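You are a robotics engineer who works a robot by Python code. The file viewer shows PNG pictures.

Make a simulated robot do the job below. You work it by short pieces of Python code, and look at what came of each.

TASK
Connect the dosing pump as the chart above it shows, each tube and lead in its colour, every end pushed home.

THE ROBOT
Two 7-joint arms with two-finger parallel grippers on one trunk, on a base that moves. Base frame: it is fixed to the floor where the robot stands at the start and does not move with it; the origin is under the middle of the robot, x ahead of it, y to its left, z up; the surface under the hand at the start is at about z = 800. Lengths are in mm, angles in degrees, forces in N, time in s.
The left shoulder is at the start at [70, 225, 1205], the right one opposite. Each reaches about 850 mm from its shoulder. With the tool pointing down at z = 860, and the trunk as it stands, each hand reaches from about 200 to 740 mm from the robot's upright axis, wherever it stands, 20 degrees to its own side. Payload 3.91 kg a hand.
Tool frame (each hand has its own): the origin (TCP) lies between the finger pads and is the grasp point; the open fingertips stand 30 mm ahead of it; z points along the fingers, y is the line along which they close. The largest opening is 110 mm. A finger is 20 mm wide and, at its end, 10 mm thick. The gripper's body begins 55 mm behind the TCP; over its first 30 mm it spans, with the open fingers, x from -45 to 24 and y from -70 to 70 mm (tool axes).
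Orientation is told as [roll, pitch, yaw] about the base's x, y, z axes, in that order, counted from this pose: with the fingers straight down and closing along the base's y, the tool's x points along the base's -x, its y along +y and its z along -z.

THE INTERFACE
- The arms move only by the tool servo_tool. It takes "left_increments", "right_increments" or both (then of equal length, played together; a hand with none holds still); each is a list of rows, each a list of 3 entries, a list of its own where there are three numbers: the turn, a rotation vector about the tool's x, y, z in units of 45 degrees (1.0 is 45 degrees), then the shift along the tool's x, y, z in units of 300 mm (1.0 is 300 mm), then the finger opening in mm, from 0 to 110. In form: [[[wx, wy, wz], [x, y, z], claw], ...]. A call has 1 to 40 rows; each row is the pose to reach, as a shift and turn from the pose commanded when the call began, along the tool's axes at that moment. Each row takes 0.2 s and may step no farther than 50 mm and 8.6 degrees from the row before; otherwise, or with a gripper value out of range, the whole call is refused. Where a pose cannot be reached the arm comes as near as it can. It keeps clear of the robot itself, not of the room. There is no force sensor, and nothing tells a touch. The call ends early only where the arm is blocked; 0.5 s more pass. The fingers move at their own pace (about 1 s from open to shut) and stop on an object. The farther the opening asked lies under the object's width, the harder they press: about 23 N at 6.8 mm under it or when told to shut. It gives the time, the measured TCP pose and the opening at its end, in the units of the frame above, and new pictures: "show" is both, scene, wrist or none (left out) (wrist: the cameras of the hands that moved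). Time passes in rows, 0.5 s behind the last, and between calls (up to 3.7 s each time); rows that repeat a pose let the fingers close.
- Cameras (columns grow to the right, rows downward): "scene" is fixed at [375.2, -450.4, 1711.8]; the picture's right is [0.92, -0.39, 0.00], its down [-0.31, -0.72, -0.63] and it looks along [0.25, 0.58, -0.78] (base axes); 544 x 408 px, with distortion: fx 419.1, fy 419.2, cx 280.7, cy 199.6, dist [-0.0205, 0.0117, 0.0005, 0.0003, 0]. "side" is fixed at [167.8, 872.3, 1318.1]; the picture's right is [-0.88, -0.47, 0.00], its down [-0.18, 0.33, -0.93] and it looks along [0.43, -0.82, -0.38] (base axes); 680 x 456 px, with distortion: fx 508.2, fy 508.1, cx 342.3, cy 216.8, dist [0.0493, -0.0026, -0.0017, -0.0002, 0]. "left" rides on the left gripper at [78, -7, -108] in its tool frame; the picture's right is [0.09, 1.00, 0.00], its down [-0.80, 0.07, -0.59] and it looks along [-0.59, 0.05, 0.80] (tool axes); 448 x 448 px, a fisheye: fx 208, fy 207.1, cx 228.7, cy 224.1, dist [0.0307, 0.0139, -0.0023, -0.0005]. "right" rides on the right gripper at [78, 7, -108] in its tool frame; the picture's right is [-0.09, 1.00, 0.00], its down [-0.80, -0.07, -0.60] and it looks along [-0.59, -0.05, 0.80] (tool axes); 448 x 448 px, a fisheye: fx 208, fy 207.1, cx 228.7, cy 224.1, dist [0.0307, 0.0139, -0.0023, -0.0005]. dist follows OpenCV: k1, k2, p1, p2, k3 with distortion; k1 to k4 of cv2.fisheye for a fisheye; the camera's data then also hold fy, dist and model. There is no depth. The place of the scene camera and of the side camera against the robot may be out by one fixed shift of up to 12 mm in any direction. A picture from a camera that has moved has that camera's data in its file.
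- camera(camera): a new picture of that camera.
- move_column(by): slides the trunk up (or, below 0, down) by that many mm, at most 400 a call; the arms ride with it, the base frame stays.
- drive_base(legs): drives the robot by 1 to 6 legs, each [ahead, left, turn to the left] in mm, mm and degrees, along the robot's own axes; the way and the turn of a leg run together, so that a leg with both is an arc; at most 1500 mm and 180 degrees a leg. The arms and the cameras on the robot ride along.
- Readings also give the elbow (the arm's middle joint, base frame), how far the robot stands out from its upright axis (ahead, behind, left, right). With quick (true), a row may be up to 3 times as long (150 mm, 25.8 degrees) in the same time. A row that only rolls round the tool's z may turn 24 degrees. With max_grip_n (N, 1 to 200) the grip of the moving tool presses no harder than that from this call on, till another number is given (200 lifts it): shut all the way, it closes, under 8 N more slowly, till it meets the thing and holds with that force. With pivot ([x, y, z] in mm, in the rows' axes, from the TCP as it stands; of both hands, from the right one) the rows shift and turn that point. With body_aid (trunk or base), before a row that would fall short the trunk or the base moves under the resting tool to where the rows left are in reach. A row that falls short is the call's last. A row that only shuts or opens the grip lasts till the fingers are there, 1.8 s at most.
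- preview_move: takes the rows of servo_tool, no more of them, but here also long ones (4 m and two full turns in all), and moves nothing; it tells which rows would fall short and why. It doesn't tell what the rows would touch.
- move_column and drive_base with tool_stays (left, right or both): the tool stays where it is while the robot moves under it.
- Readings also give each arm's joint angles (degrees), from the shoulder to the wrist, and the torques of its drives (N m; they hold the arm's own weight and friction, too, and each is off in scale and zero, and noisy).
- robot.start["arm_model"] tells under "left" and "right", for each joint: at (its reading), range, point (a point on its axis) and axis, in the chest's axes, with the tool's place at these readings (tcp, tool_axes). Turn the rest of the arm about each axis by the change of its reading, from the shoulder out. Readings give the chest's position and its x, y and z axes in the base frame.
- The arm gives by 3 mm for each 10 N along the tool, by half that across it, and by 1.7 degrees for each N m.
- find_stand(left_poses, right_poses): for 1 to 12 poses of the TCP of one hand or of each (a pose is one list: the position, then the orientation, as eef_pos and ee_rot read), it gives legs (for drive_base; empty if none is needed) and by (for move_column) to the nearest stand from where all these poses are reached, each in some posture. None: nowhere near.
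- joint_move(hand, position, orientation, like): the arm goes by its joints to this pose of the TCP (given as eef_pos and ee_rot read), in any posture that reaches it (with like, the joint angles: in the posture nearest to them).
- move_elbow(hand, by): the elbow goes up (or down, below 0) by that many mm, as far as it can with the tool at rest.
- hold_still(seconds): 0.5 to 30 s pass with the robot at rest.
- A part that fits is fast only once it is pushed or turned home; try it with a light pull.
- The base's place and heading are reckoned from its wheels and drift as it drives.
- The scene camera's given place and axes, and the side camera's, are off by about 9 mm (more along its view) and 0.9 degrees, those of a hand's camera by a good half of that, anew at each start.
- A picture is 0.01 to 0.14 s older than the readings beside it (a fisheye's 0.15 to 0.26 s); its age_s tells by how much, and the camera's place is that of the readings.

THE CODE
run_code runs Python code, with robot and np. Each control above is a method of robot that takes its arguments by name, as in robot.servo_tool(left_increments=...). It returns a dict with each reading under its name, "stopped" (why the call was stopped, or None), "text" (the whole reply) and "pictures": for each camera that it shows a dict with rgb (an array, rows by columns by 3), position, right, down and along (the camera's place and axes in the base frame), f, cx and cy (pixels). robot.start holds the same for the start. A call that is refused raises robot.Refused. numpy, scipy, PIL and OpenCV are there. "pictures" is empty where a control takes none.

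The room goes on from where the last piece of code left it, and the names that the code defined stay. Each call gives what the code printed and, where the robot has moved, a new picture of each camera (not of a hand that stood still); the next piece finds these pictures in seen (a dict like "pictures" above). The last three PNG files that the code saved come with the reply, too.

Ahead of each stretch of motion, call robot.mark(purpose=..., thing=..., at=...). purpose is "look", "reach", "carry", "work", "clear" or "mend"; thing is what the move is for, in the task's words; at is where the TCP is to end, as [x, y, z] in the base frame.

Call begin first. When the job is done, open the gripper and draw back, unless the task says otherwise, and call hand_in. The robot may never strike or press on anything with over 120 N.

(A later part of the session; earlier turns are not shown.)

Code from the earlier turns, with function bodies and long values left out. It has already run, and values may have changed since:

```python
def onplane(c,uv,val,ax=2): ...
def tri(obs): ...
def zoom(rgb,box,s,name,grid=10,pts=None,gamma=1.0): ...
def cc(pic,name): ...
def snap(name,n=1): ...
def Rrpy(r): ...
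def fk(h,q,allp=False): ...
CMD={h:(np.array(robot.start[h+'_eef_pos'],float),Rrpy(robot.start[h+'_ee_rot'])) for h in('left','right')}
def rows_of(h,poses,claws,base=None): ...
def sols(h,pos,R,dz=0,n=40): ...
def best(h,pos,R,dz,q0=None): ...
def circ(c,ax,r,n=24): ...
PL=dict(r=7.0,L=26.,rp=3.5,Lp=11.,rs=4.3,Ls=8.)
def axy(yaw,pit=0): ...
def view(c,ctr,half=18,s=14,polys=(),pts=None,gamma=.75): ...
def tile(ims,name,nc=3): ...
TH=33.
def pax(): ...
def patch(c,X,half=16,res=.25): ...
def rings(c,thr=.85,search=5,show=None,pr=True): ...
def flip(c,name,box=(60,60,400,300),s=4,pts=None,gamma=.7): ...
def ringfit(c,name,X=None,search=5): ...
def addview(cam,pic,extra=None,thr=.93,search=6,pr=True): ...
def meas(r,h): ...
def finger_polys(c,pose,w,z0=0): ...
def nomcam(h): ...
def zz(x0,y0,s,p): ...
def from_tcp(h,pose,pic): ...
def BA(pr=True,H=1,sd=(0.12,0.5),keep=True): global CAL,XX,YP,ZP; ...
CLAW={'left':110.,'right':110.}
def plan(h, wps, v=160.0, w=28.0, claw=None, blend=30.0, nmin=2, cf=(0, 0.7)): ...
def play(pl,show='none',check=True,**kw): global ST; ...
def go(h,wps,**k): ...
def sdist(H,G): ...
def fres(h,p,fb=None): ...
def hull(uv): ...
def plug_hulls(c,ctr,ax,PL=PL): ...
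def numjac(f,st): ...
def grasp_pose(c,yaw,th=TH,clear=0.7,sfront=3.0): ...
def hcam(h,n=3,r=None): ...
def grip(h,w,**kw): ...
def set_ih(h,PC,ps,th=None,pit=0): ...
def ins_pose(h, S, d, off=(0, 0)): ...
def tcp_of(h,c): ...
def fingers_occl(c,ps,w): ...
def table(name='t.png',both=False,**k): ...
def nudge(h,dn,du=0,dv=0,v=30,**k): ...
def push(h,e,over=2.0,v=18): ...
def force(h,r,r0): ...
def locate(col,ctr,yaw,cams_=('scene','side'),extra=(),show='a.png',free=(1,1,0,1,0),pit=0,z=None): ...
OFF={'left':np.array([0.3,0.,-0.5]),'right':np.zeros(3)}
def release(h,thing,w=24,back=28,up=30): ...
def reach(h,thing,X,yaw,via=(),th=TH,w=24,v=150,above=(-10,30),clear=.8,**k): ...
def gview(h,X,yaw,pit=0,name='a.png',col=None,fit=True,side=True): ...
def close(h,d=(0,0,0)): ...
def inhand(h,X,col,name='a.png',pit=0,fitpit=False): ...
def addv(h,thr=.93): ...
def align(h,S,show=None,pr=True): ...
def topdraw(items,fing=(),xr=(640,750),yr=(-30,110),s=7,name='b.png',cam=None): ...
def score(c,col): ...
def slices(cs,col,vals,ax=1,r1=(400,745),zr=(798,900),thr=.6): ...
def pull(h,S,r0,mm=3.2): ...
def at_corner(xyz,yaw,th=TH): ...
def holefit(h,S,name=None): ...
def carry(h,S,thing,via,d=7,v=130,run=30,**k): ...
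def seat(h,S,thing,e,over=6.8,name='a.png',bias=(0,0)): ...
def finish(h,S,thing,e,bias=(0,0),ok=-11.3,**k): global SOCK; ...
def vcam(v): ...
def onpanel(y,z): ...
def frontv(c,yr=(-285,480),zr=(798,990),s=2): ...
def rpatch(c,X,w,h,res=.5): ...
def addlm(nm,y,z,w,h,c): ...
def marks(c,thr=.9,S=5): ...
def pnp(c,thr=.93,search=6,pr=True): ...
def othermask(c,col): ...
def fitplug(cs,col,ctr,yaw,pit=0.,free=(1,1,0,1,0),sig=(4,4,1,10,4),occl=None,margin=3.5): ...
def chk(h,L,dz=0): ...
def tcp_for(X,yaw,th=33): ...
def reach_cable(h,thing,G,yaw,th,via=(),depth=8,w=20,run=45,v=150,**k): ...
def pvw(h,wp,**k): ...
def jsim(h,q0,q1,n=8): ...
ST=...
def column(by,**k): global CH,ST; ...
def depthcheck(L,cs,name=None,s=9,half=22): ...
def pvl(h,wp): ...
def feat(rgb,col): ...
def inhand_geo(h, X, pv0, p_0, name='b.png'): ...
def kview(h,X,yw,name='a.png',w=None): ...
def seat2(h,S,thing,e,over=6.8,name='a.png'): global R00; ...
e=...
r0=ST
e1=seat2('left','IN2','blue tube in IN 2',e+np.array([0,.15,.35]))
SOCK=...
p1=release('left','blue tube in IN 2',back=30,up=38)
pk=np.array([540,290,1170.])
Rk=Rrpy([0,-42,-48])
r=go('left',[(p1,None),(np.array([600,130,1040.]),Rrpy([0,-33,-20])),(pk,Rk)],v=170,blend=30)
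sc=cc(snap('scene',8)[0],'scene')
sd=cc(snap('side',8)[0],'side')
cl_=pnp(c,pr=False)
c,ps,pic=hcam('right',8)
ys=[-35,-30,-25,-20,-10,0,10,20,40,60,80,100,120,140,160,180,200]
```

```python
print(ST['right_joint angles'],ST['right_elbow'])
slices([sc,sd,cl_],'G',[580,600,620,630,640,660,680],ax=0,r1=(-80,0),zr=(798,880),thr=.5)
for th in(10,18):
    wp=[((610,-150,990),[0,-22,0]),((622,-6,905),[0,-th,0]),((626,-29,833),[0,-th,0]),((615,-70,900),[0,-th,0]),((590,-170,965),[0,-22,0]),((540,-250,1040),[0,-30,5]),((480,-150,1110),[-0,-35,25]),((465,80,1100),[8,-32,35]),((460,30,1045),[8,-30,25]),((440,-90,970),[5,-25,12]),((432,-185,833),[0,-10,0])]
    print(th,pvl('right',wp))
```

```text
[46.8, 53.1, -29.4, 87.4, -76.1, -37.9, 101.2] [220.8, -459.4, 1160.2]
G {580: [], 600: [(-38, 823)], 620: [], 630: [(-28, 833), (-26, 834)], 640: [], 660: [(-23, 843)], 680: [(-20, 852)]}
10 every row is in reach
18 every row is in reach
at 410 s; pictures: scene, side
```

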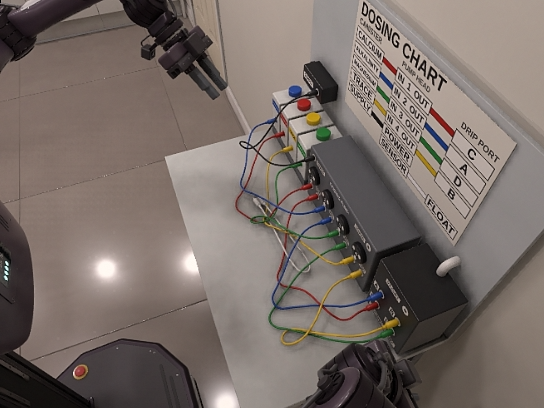

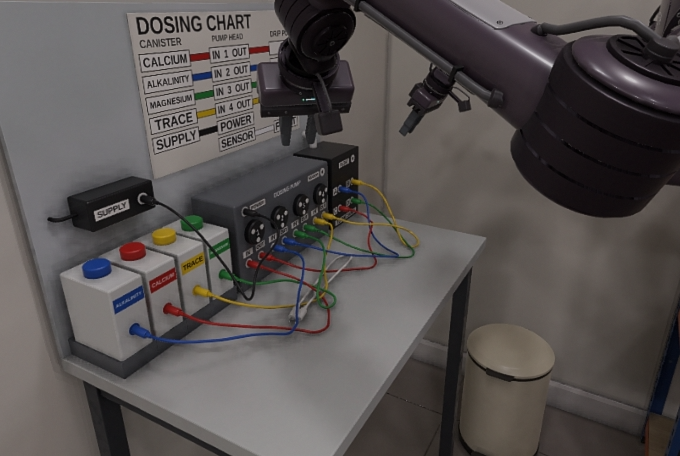

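```python
robot.mark(purpose='reach',thing='white lead, by its bend',at=[627,-29,833])
RW=Rrpy([0,-10,0])
r=go('right',[(np.array([612,-150,985.]),Rrpy([0,-20,0])),(np.array([617,-12,935.]),RW),(np.array([621,-5,892.]),RW)],v=170,claw=11,blend=30)
c,ps,pic=hcam('right',6); cr=pnp(c); pv=tcp_of('right',cr); print(pv[0]-CMD['right'][0])
sc=cc(snap('scene',4)[0],'scene'); sd=cc(snap('side',6)[0],'side')
flip(cr,'a.png',(130,60,350,240),6)
slices([cr,sd],'W',[615,620,625,630,635,640,645],ax=0,r1=(-45,15),zr=(798,830),thr=.7)
slices([cr,sd],'G',[600,610,620,630,640,650],ax=0,r1=(-70,0),zr=(798,860),thr=.6)
slices([cr,sd],'B',[590,600,610,620,630],ax=0,r1=(-20,50),zr=(798,860),thr=.6)
```

```text
right t 414.2 at [621.6  -5.1 891.6] err [ 0.6 -0.1 -0.4] rot err [0. 0. 0.] w 10.6 q [77, -2, -90, 39, -72, -15, 129]
pnp ['FLOAT', 'lD', 's1', 's3'] res px [[0.0, -0.01], [0.08, 0.06], [0.01, -0.0], [-0.12, -0.03]]
[ 1.38 -0.22 -1.25]
W {615: [(-2, 805), (-21, 817)], 620: [(-14, 800), (-25, 815)], 625: [(-27, 814), (8, 823), (11, 823)], 630: [(-29, 810), (-25, 815), (2, 816), (6, 829)], 635: [(-14, 821)], 640: [(3, 798), (10, 798), (-22, 804), (-21, 805), (-19, 807), (-23, 812), (-18, 815), (-12, 819)], 645: [(-18, 803), (10, 806), (-24, 816)]}
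G {600: [(-38, 821)], 610: [(-34, 824)], 620: [(-30, 828)], 630: [(-31, 827), (-27, 832)], 640: [(-27, 834)], 650: []}
B {590: [(-2, 826)], 600: [(8, 829)], 610: [(17, 832)], 620: [(26, 836)], 630: [(34, 840)]}
at 414 s; pictures: scene, right, side, a.png
```

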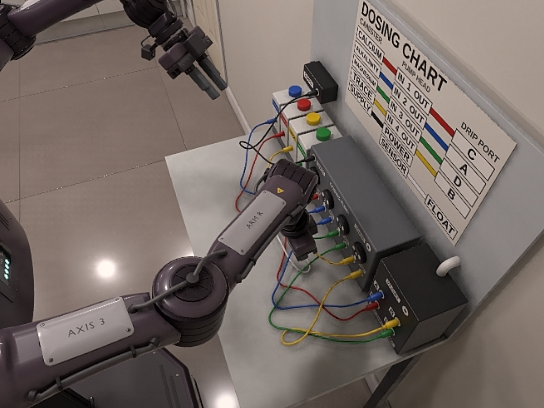

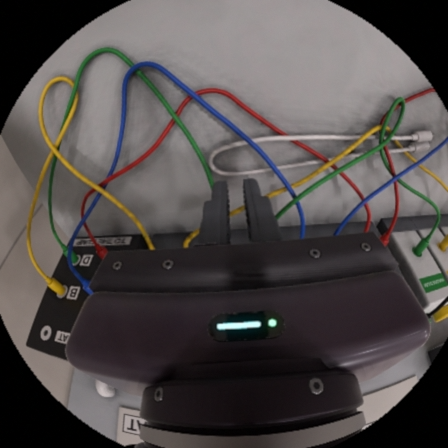

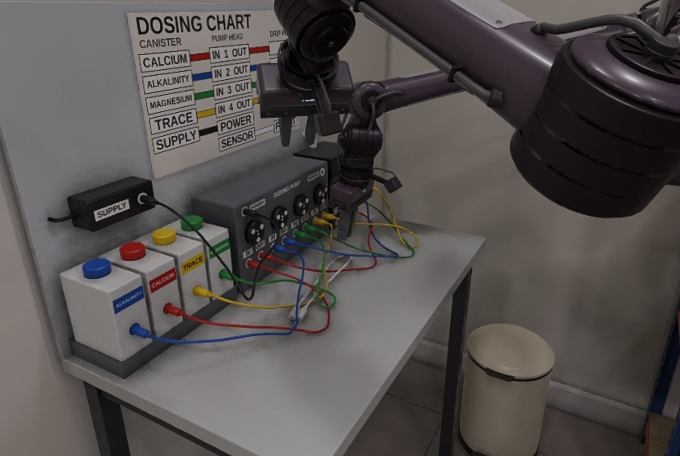

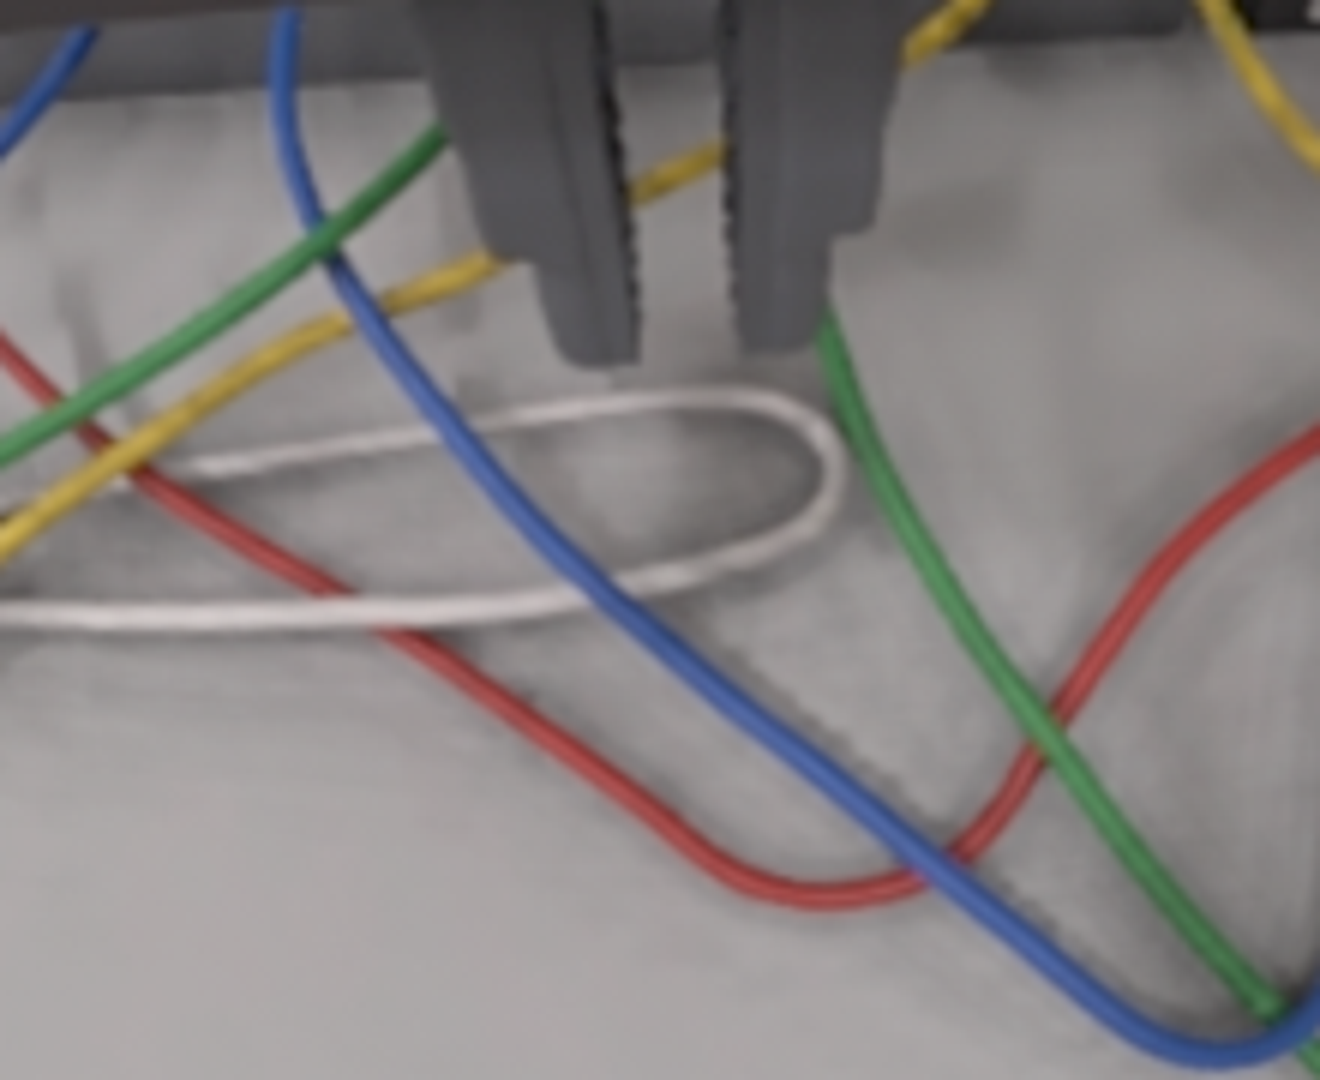

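```python
sc=cc(snap('scene',8)[0],'scene')
slices([cr,sc],'W',[-30,-27,-24,-20,-15,-10,-5,0],ax=1,r1=(600,665),zr=(798,830),thr=.8)
zoom(sc['rgb'],(285,245,320,280),20,'a.png',gamma=.8)
for zz in(803,806,809,812): print(zz,onplane(cr,np.array([210.3,161.]),zz),onplane(sc,np.array([306.5,270.3]),zz))
```

```text
W {-30: [], -27: [(633, 807)], -24: [(640, 805), (641, 823), (613, 827), (612, 828)], -20: [(644, 805), (612, 822), (632, 826), (630, 828)], -15: [(647, 804), (615, 811), (609, 824), (634, 823)], -10: [(618, 800), (649, 799), (610, 819), (637, 820)], -5: [(610, 816), (642, 813), (601, 814)], 0: [(609, 814), (647, 806)]}
803 [[631.14 -27.7  803.  ]] [[635.92 -23.43 803.  ]]
806 [[629.52 -27.34 806.  ]] [[635.08 -24.85 806.  ]]
809 [[627.9  -26.97 809.  ]] [[634.24 -26.28 809.  ]]
812 [[626.28 -26.6  812.  ]] [[633.39 -27.71 812.  ]]
at 414 s; pictures: a.png
```

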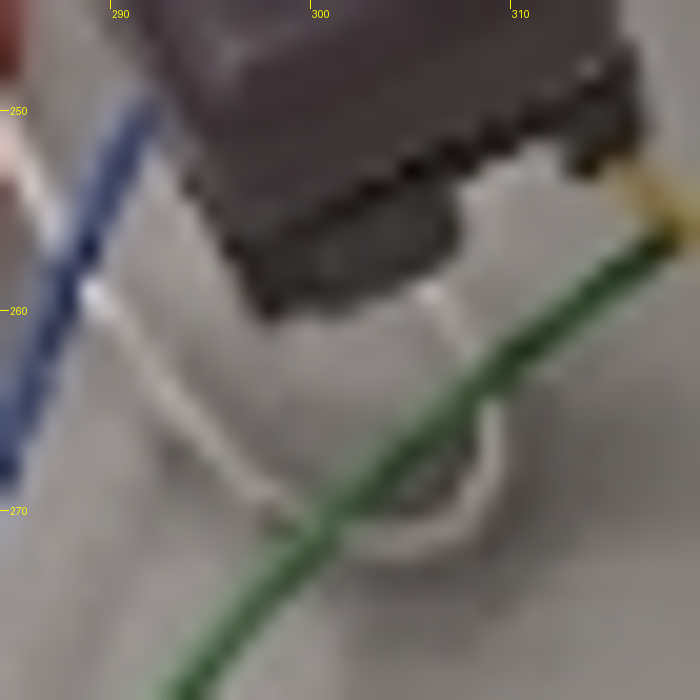

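```python
po,cl=plan('right',[(np.array([622,-6,848.]),RW),(np.array([623.4,-27.3,847.]),RW),(np.array([623.4,-27.3,833.6]),RW)],v=45,blend=6)
cl=[11 if p[2]>853 else 17 for p,R in po]
r=play({'right':(po+[po[-1]],cl+[17])})
c,ps,pic=hcam('right',4); cr=pnp(c); pv=tcp_of('right',cr); print(pv[0]-CMD['right'][0])
sc=cc(snap('scene',3)[0],'scene'); sd=cc(snap('side',3)[0],'side'); G=np.array([630,-27.5,808.])
tile([flip(cr,None,(175,140,295,260),5),view(sd,G,half=20,s=14,polys=finger_polys(sd,pv,17)),view(sc,G,half=20,s=14,polys=finger_polys(sc,pv,17))],'b.png',3)
```

```text
right t 416.8 at [623.8 -25.7 834.6] err [0.4 1.6 1. ] rot err [ 0.   0.2 -0.1] w 16.5 q [71, -3, -92, 32, -65, -14, 122]
pnp ['lD'] res px [[-0.0, 0.0]]
[0.44 1.36 1.42]
at 417 s; pictures: scene, right, side, b.png
```

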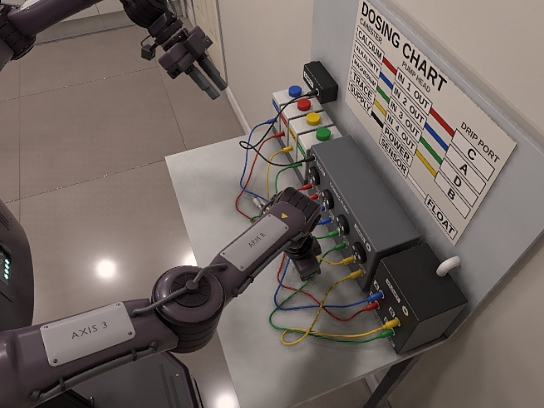

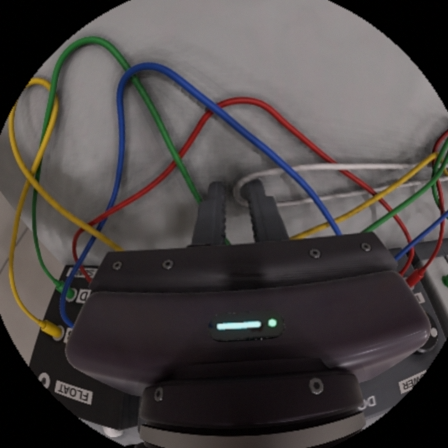

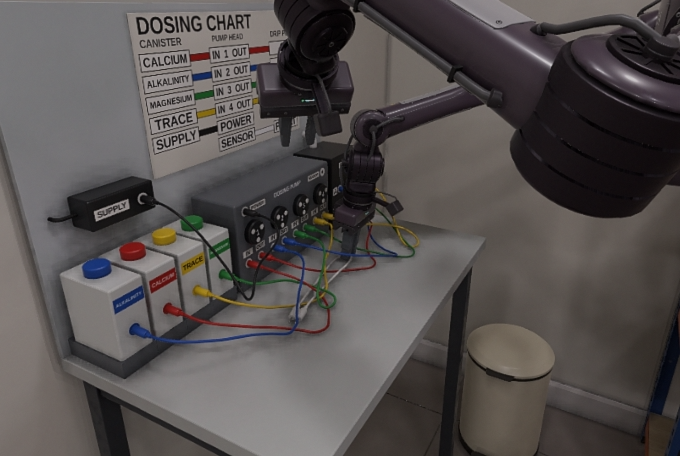

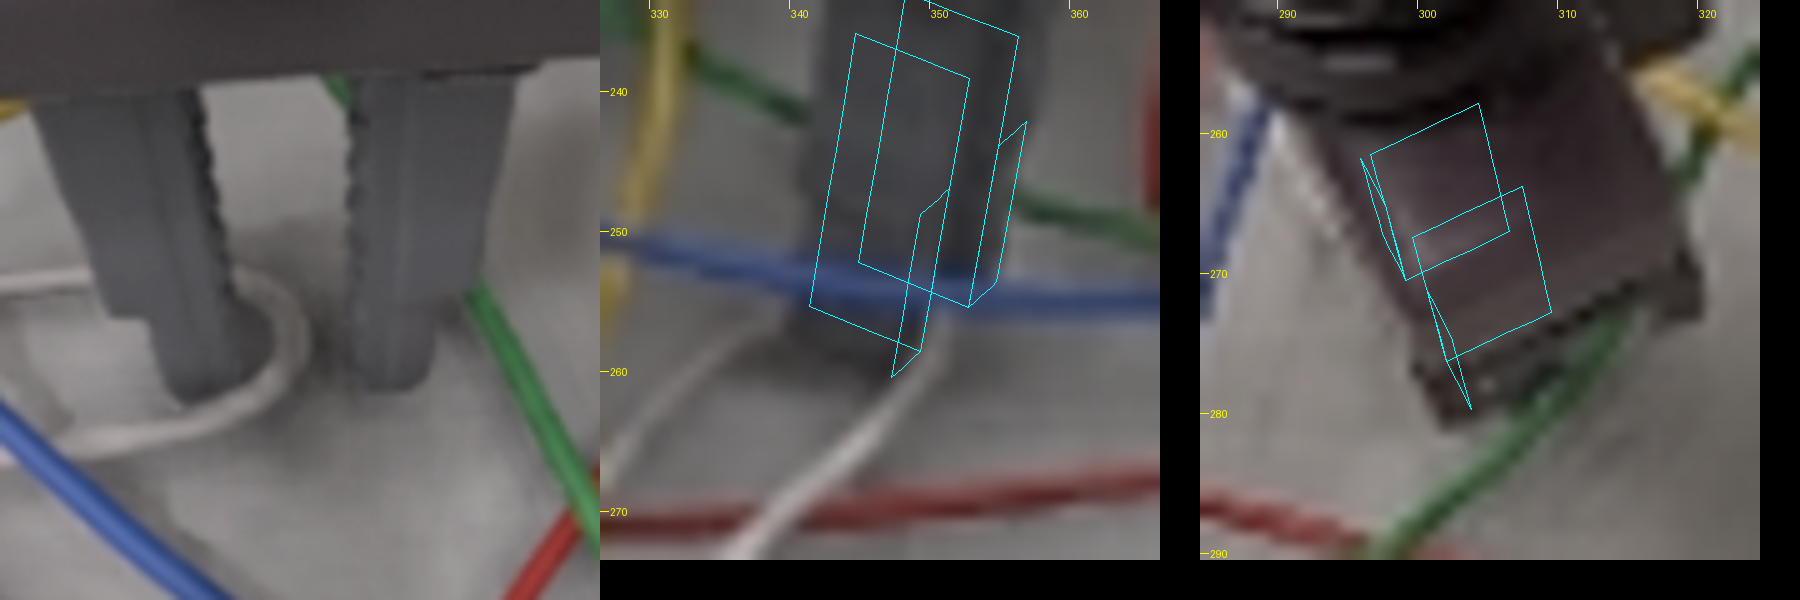

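```python
r=close('right',np.array([0,0,-2.0]))
if 1.2<ST['right_width']<5.2:
    robot.mark(purpose='carry',thing='draw the white lead out from under the tubes and lay it on the front strip',at=[432,-185,833])
    p=CMD['right'][0]
    r=go('right',[(p+[-2,-4,40],None),(np.array([615,-65,898.]),Rrpy([0,-12,0])),(np.array([606,-125,930.]),Rrpy([0,-17,0]))],v=70,blend=20)
sc=cc(snap('scene',2)[0],'scene'); sd=cc(snap('side',3)[0],'side'); c,ps,pic=hcam('left',3)
tile([zoom(sd['rgb'],(270,200,400,345),6,None,gamma=.8),flip(c,None,(110,5,280,160),5)],'a.png',2)
```

```text
right t 417.5 at [625.3 -27.4 831.4] err [ 1.9 -0.1 -0.2] rot err [ 0.   0.2 -0.1] w 3.9 q [71, -3, -93, 31, -64, -14, 122]
right t 421.8 at [ 605.  -124.9  928.7] err [-1.   0.1 -1.3] rot err [ 0.1  -0.2  -0.07] w 3.9 q [79, 27, -90, 76, -71, -21, 135]
at 422 s; pictures: scene, right, side, a.png
```

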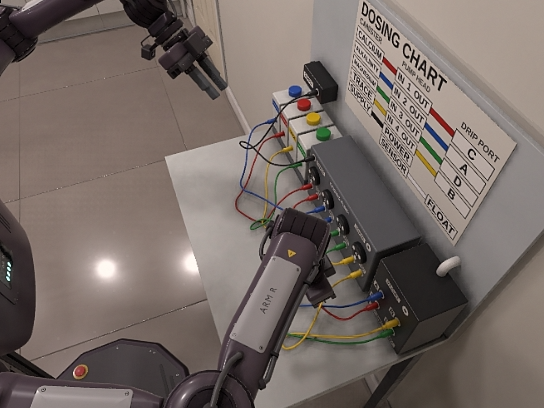

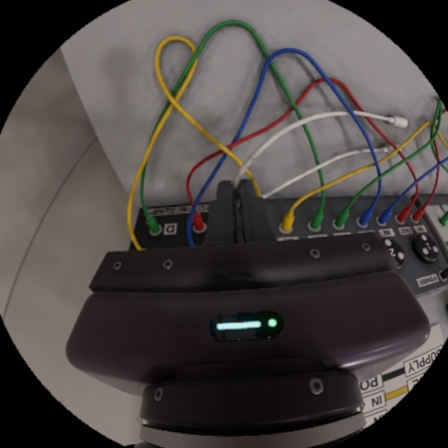

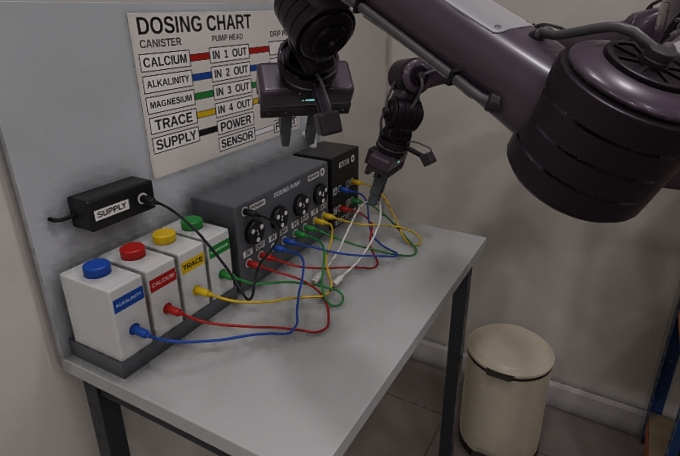

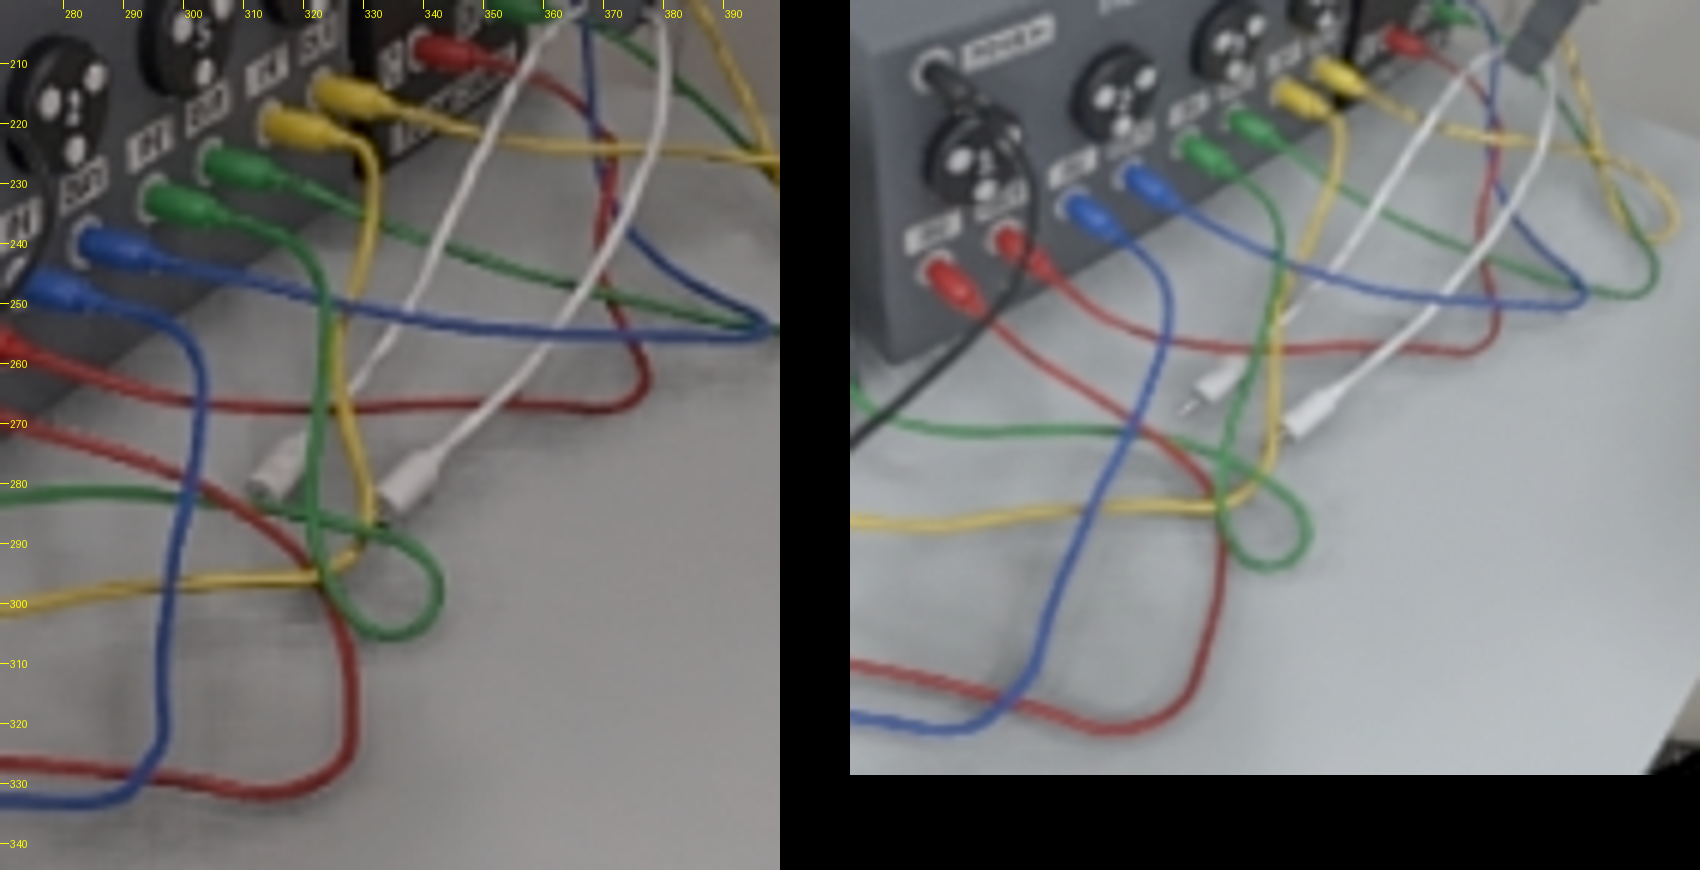

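```python
r=go('right',[(np.array([598,-163,978.]),Rrpy([0,-22,2])),(np.array([585,-135,1062.]),Rrpy([0,-28,10])),(np.array([555,-85,1140.]),Rrpy([0,-33,20]))],v=95,blend=35)
sc=cc(snap('scene',1)[0],'scene'); sd=cc(snap('side',1)[0],'side'); c,ps,pic=hcam('left',1)
tile([zoom(sd['rgb'],(290,100,450,320),4,None,gamma=.8),flip(c,None,(60,20,260,200),4)],'a.png',2)
```

```text
right t 425.8 at [ 554.5  -84.6 1140.3] err [-0.5  0.4  0.3] rot err [0.12 0.15 0.11] w 3.7 q [105, 39, -90, 108, -74, -11, 138]
at 427 s; pictures: scene, right, side, a.png
```

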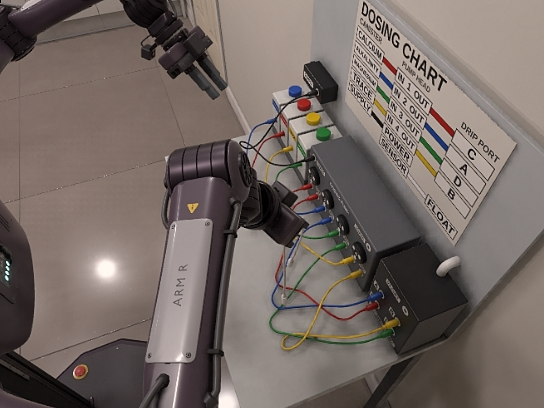

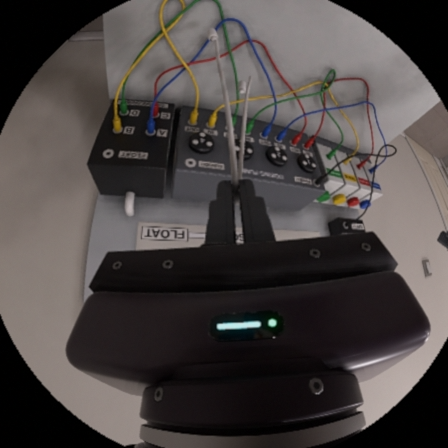

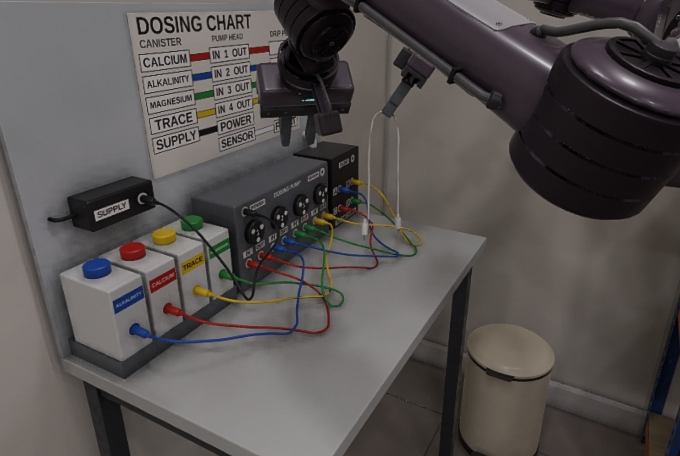

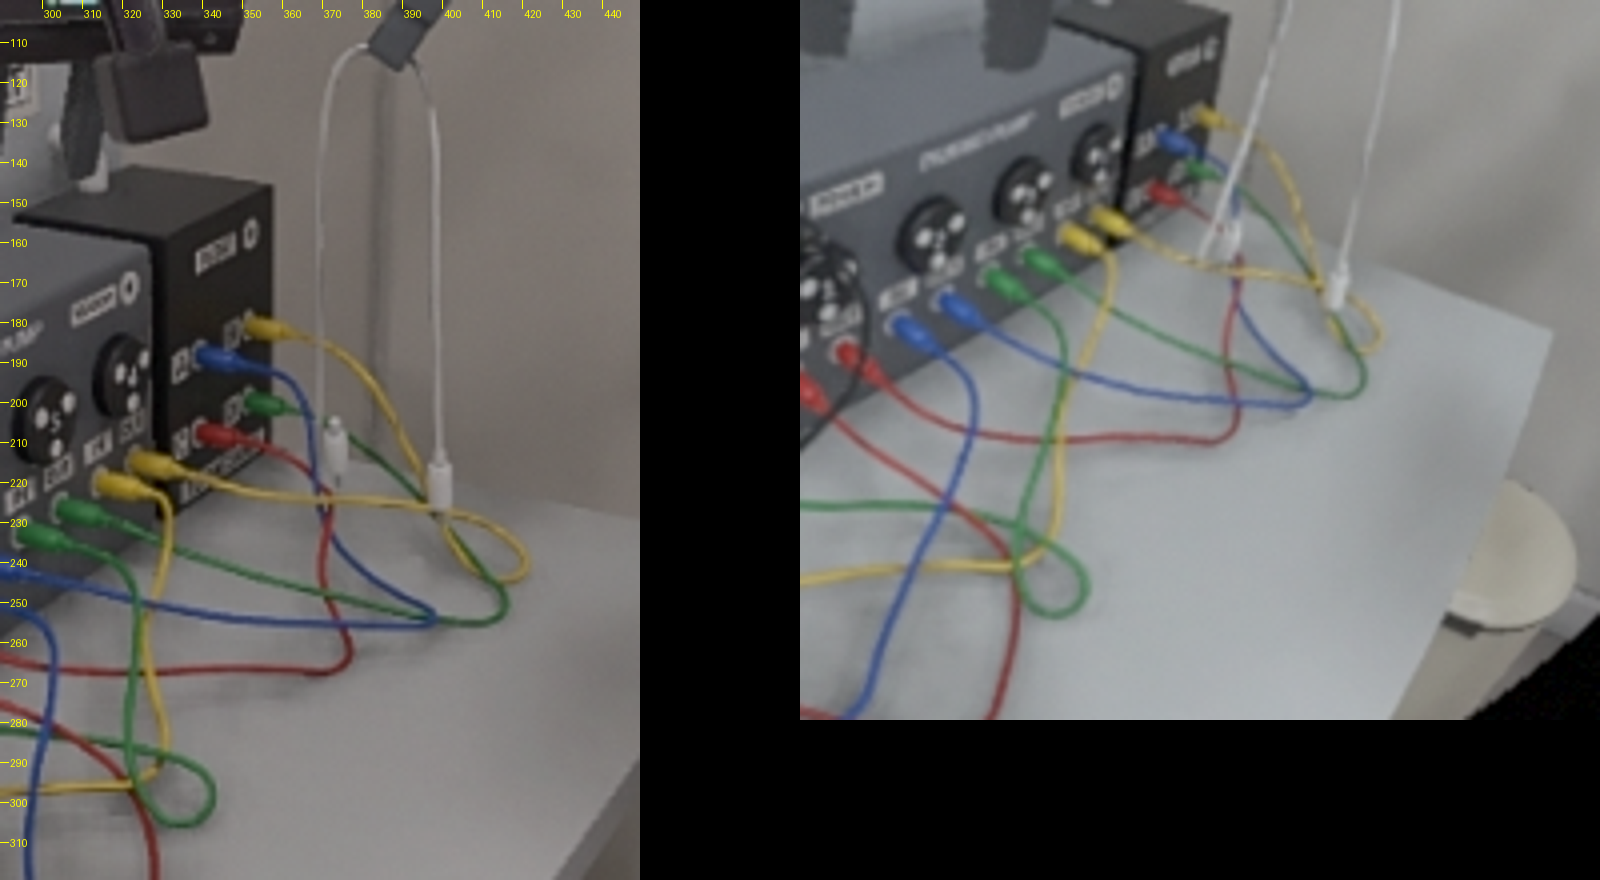

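```python
sd=cc(snap('side',1)[0],'side'); c,ps,pic=hcam('right',1); cr=c; sc=cc(snap('scene',1)[0],'scene')
tile([zoom(sd['rgb'],(340,180,420,260),8,None,gamma=.8),zoom(cr['rgb'],(190,10,290,110),6,None,gamma=.8),zoom(sc['rgb'],(260,240,340,320),8,None,gamma=.8)],'a.png',3)
wp=[((480,20,1115),[5,-32,30]),((450,70,1096),[6,-30,30]),((447,25,1048),[6,-28,24]),((438,-90,972),[4,-22,12]),((434,-160,890),[2,-15,4]),((434,-190,833),[0,-8,0])]
print(pvl('right',wp))
```

```text
every row is in reach
at 431 s; pictures: scene, side, a.png
```

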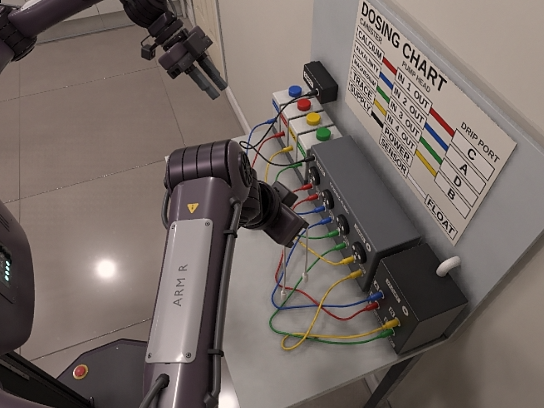

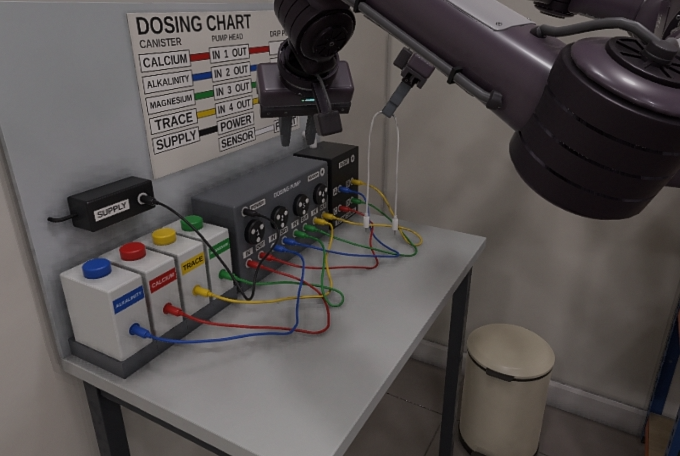

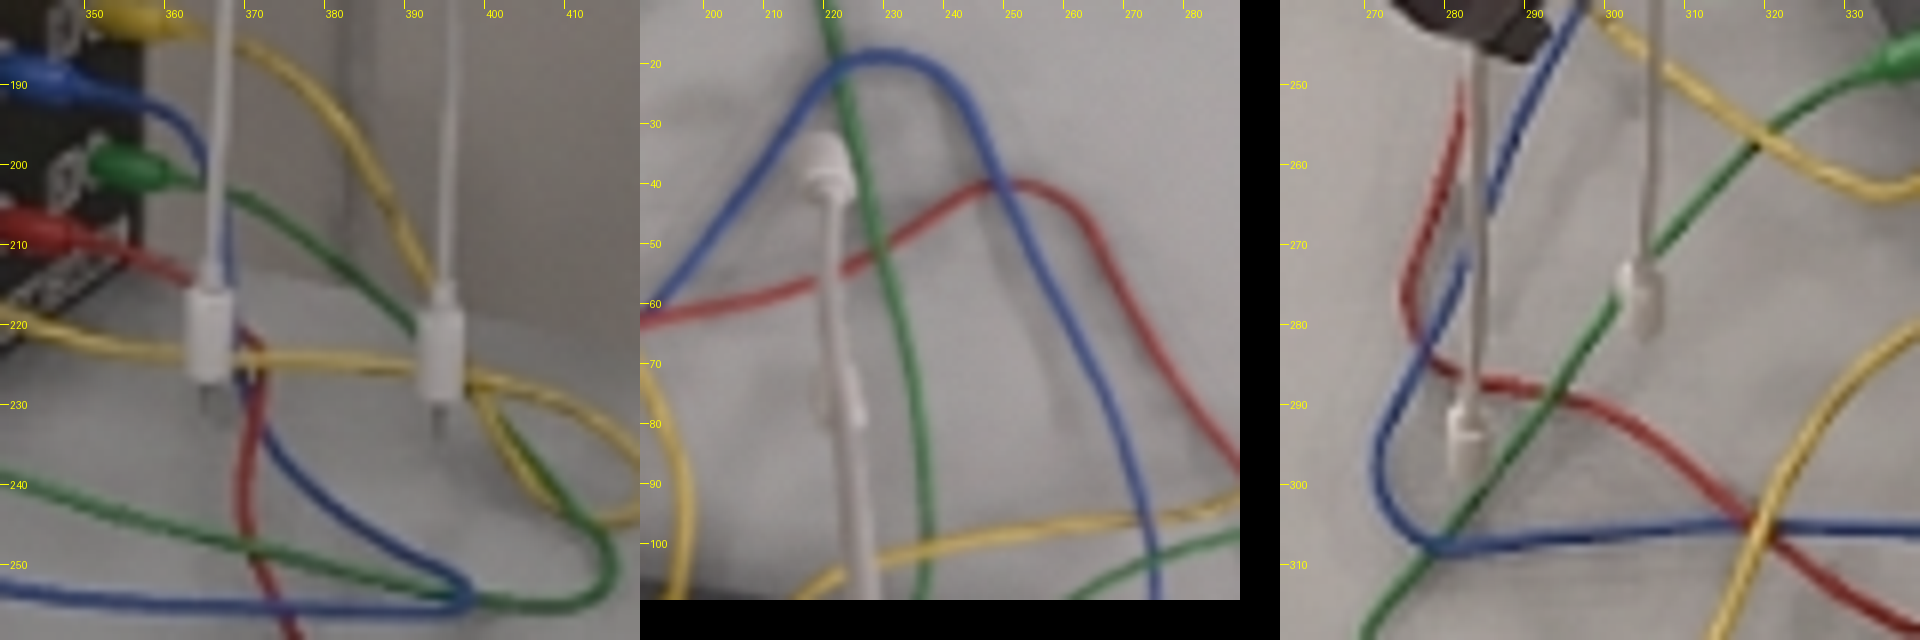

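```python
A1=tri([(sc,np.array([283,294.5])),(sd,np.array([394.5,223.7]))])[0]; A2=tri([(sc,np.array([304.7,277.3])),(sd,np.array([365.5,221.3]))])[0]
print(A1,A2,A1-CMD['right'][0],A2-CMD['right'][0])
```

```text
[544.55 -90.38 873.67] [605.46 -71.42 874.67] [ -10.45   -5.38 -266.33] [  50.46   13.58 -265.33]
at 431 s; pictures: none, as the robot has not moved
```

```python
r=go('right',[(np.array([490,10,1135.]),Rrpy([4,-32,27])),(np.array([455,82,1102.]),Rrpy([6,-30,30]))],v=110,blend=40)
wp=[(np.array([452,40,1055.]),Rrpy([6,-28,24])),(np.array([442,-85,975.]),Rrpy([4,-22,12])),(np.array([437,-160,892.]),Rrpy([2,-15,4])),(np.array([436,-190,833.]),Rrpy([0,-8,0]))]
r=go('right',wp,v=115,blend=45)
table('t.png',xr=(380,780),both=True,s=1.5)
```

```text
right t 434.1 at [ 455.    82.6 1101.8] err [ 0.   0.6 -0.2] rot err [-0.18 -0.22 -0.25] w 3.7 q [101, 17, -89, 110, -71, -13, 151]
right t 439.5 at [ 435.8 -188.   832.8] err [-0.2  2.  -0.2] rot err [-0.1  -0.2   0.09] w 3.7 q [78, 46, -110, 104, -59, -22, 145]
at 440 s; pictures: scene, right, side, t.png
```

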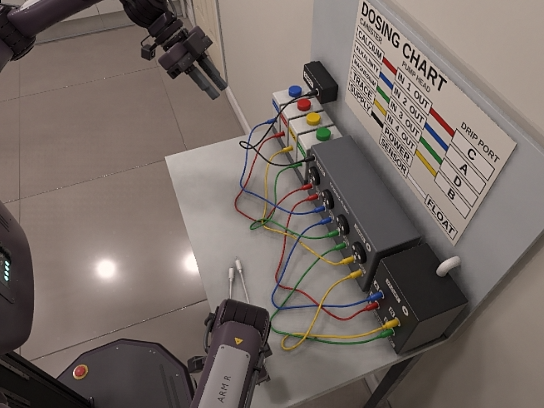

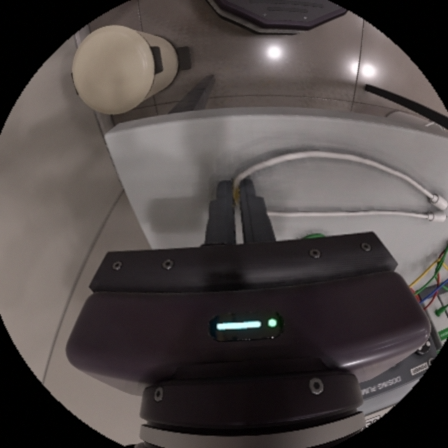

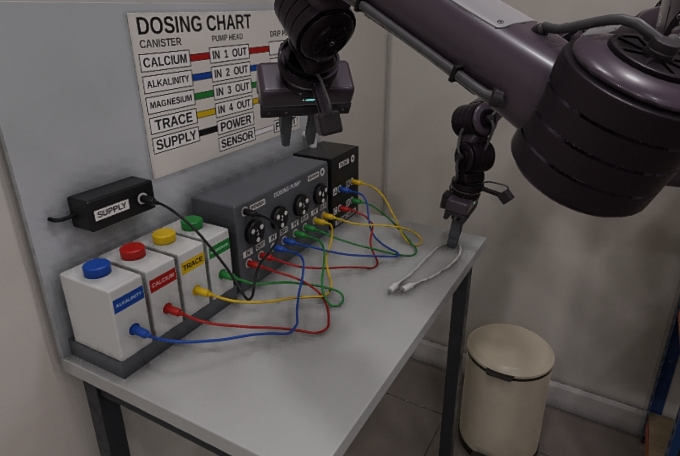

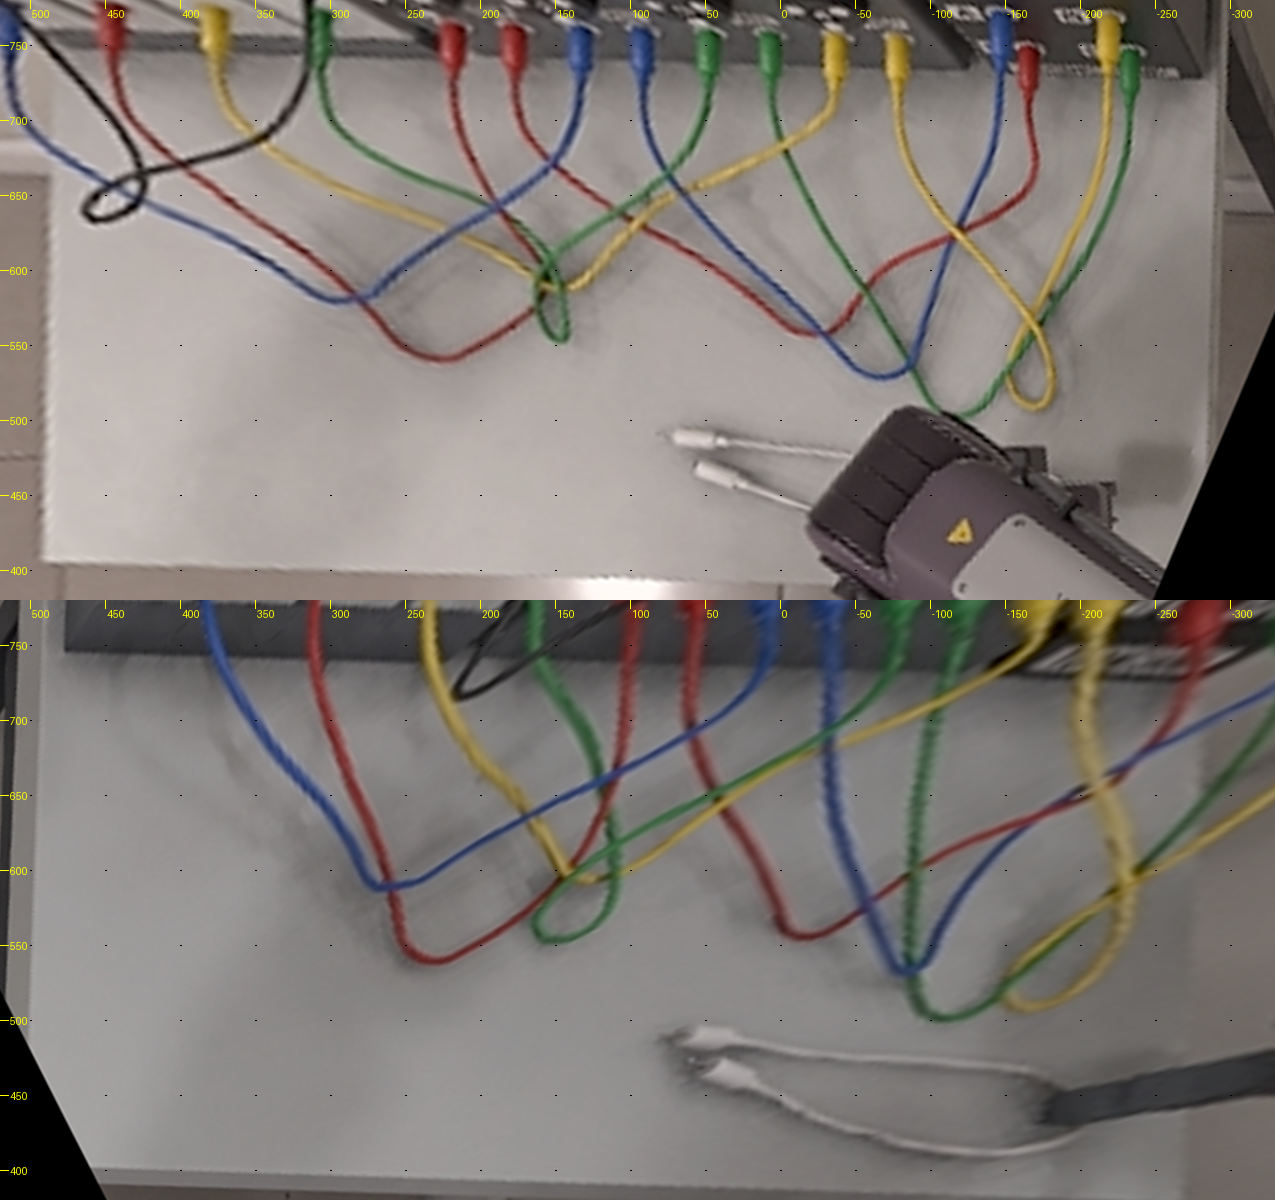

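```python
p,R=CMD['right']
robot.mark(purpose='clear',thing='white lead, laid on the front strip',at=[float(a) for a in p+[0,0,60]])
r=grip('right',16)
c,ps,pic=hcam('left',5); cl_=pnp(c,pr=False)
XW1,yW1,_=locate('W',(464,44),68,show='a.png'); XW2,yW2,_=locate('W',(487,58),85,show='b.png')
```

```text
right t 440.5 at [ 435.8 -188.1  832.7] err [-0.2  1.9 -0.3] rot err [-0.1  -0.1   0.09] w 15.8 q [78, 45, -110, 104, -59, -22, 145]
plug [460.97  41.03 805.41] yaw 73.3 pitch 0.0 err 1.43
plug [487.22  52.74 805.41] yaw 88.4 pitch 0.0 err 1.96
at 441 s; pictures: scene, right, side, a.png, b.png
```

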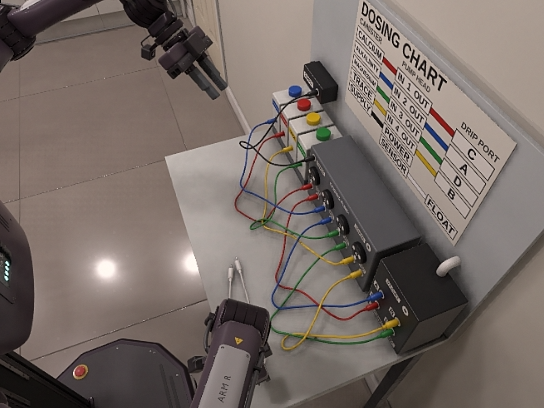

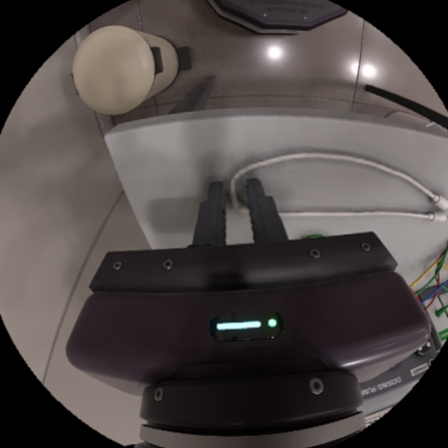

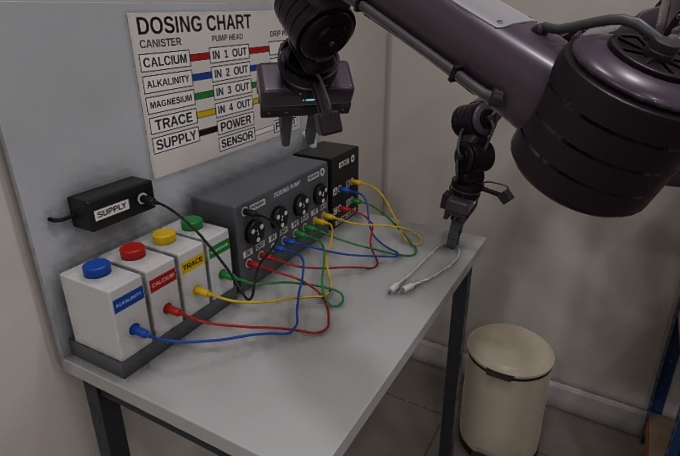

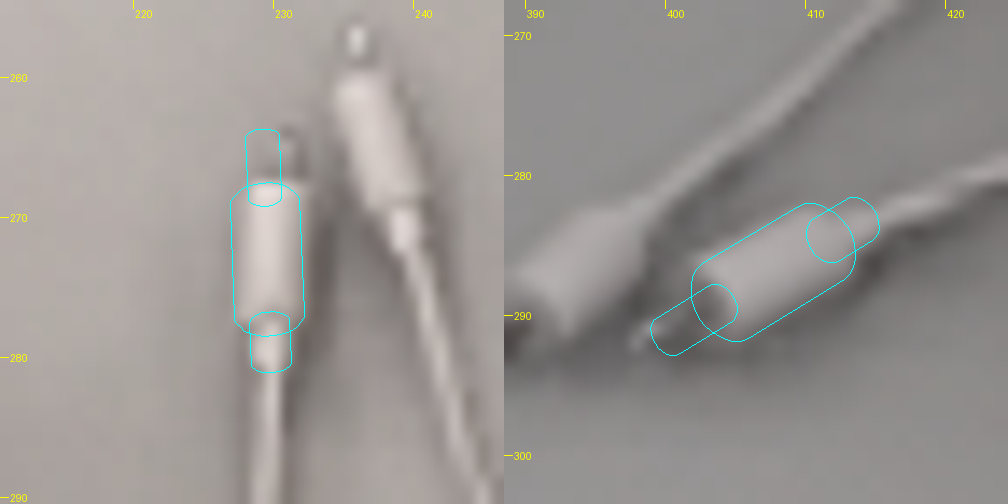

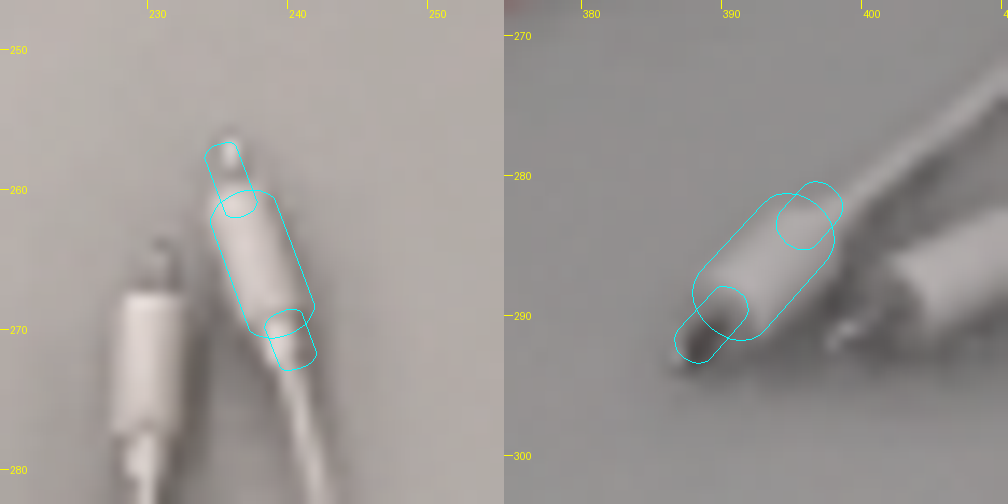

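```python
print(PL, TH, OFF, CMD, CLAW, SOCK, XW1, XW2)
table('t.png',xr=(380,780),both=True,s=1.5)
```

```text
{'r': 6.0, 'L': 24.0, 'rp': 2.9, 'Lp': 12.0, 'rs': 3.4, 'Ls': 8.0} 33.0 {'left': array([ 0.9, -0.6, -1.2]), 'right': array([ 0.3, -0.3, -0.4])} {'left': (array([ 540.,  290., 1170.]), array([[-0.5 ,  0.74,  0.45],
       [ 0.55,  0.67, -0.5 ],
       [-0.67, -0.  , -0.74]])), 'right': (array([ 436., -190.,  833.]), array([[-0.99,  0.  ,  0.14],
       [ 0.  ,  1.  ,  0.  ],
       [-0.14,  0.  , -0.99]]))} {'left': 24, 'right': 16} ['SENSOR', 'FLOAT'] [460.97  41.03 805.41] [487.22  52.74 805.41]
at 441 s; pictures: t.png
```

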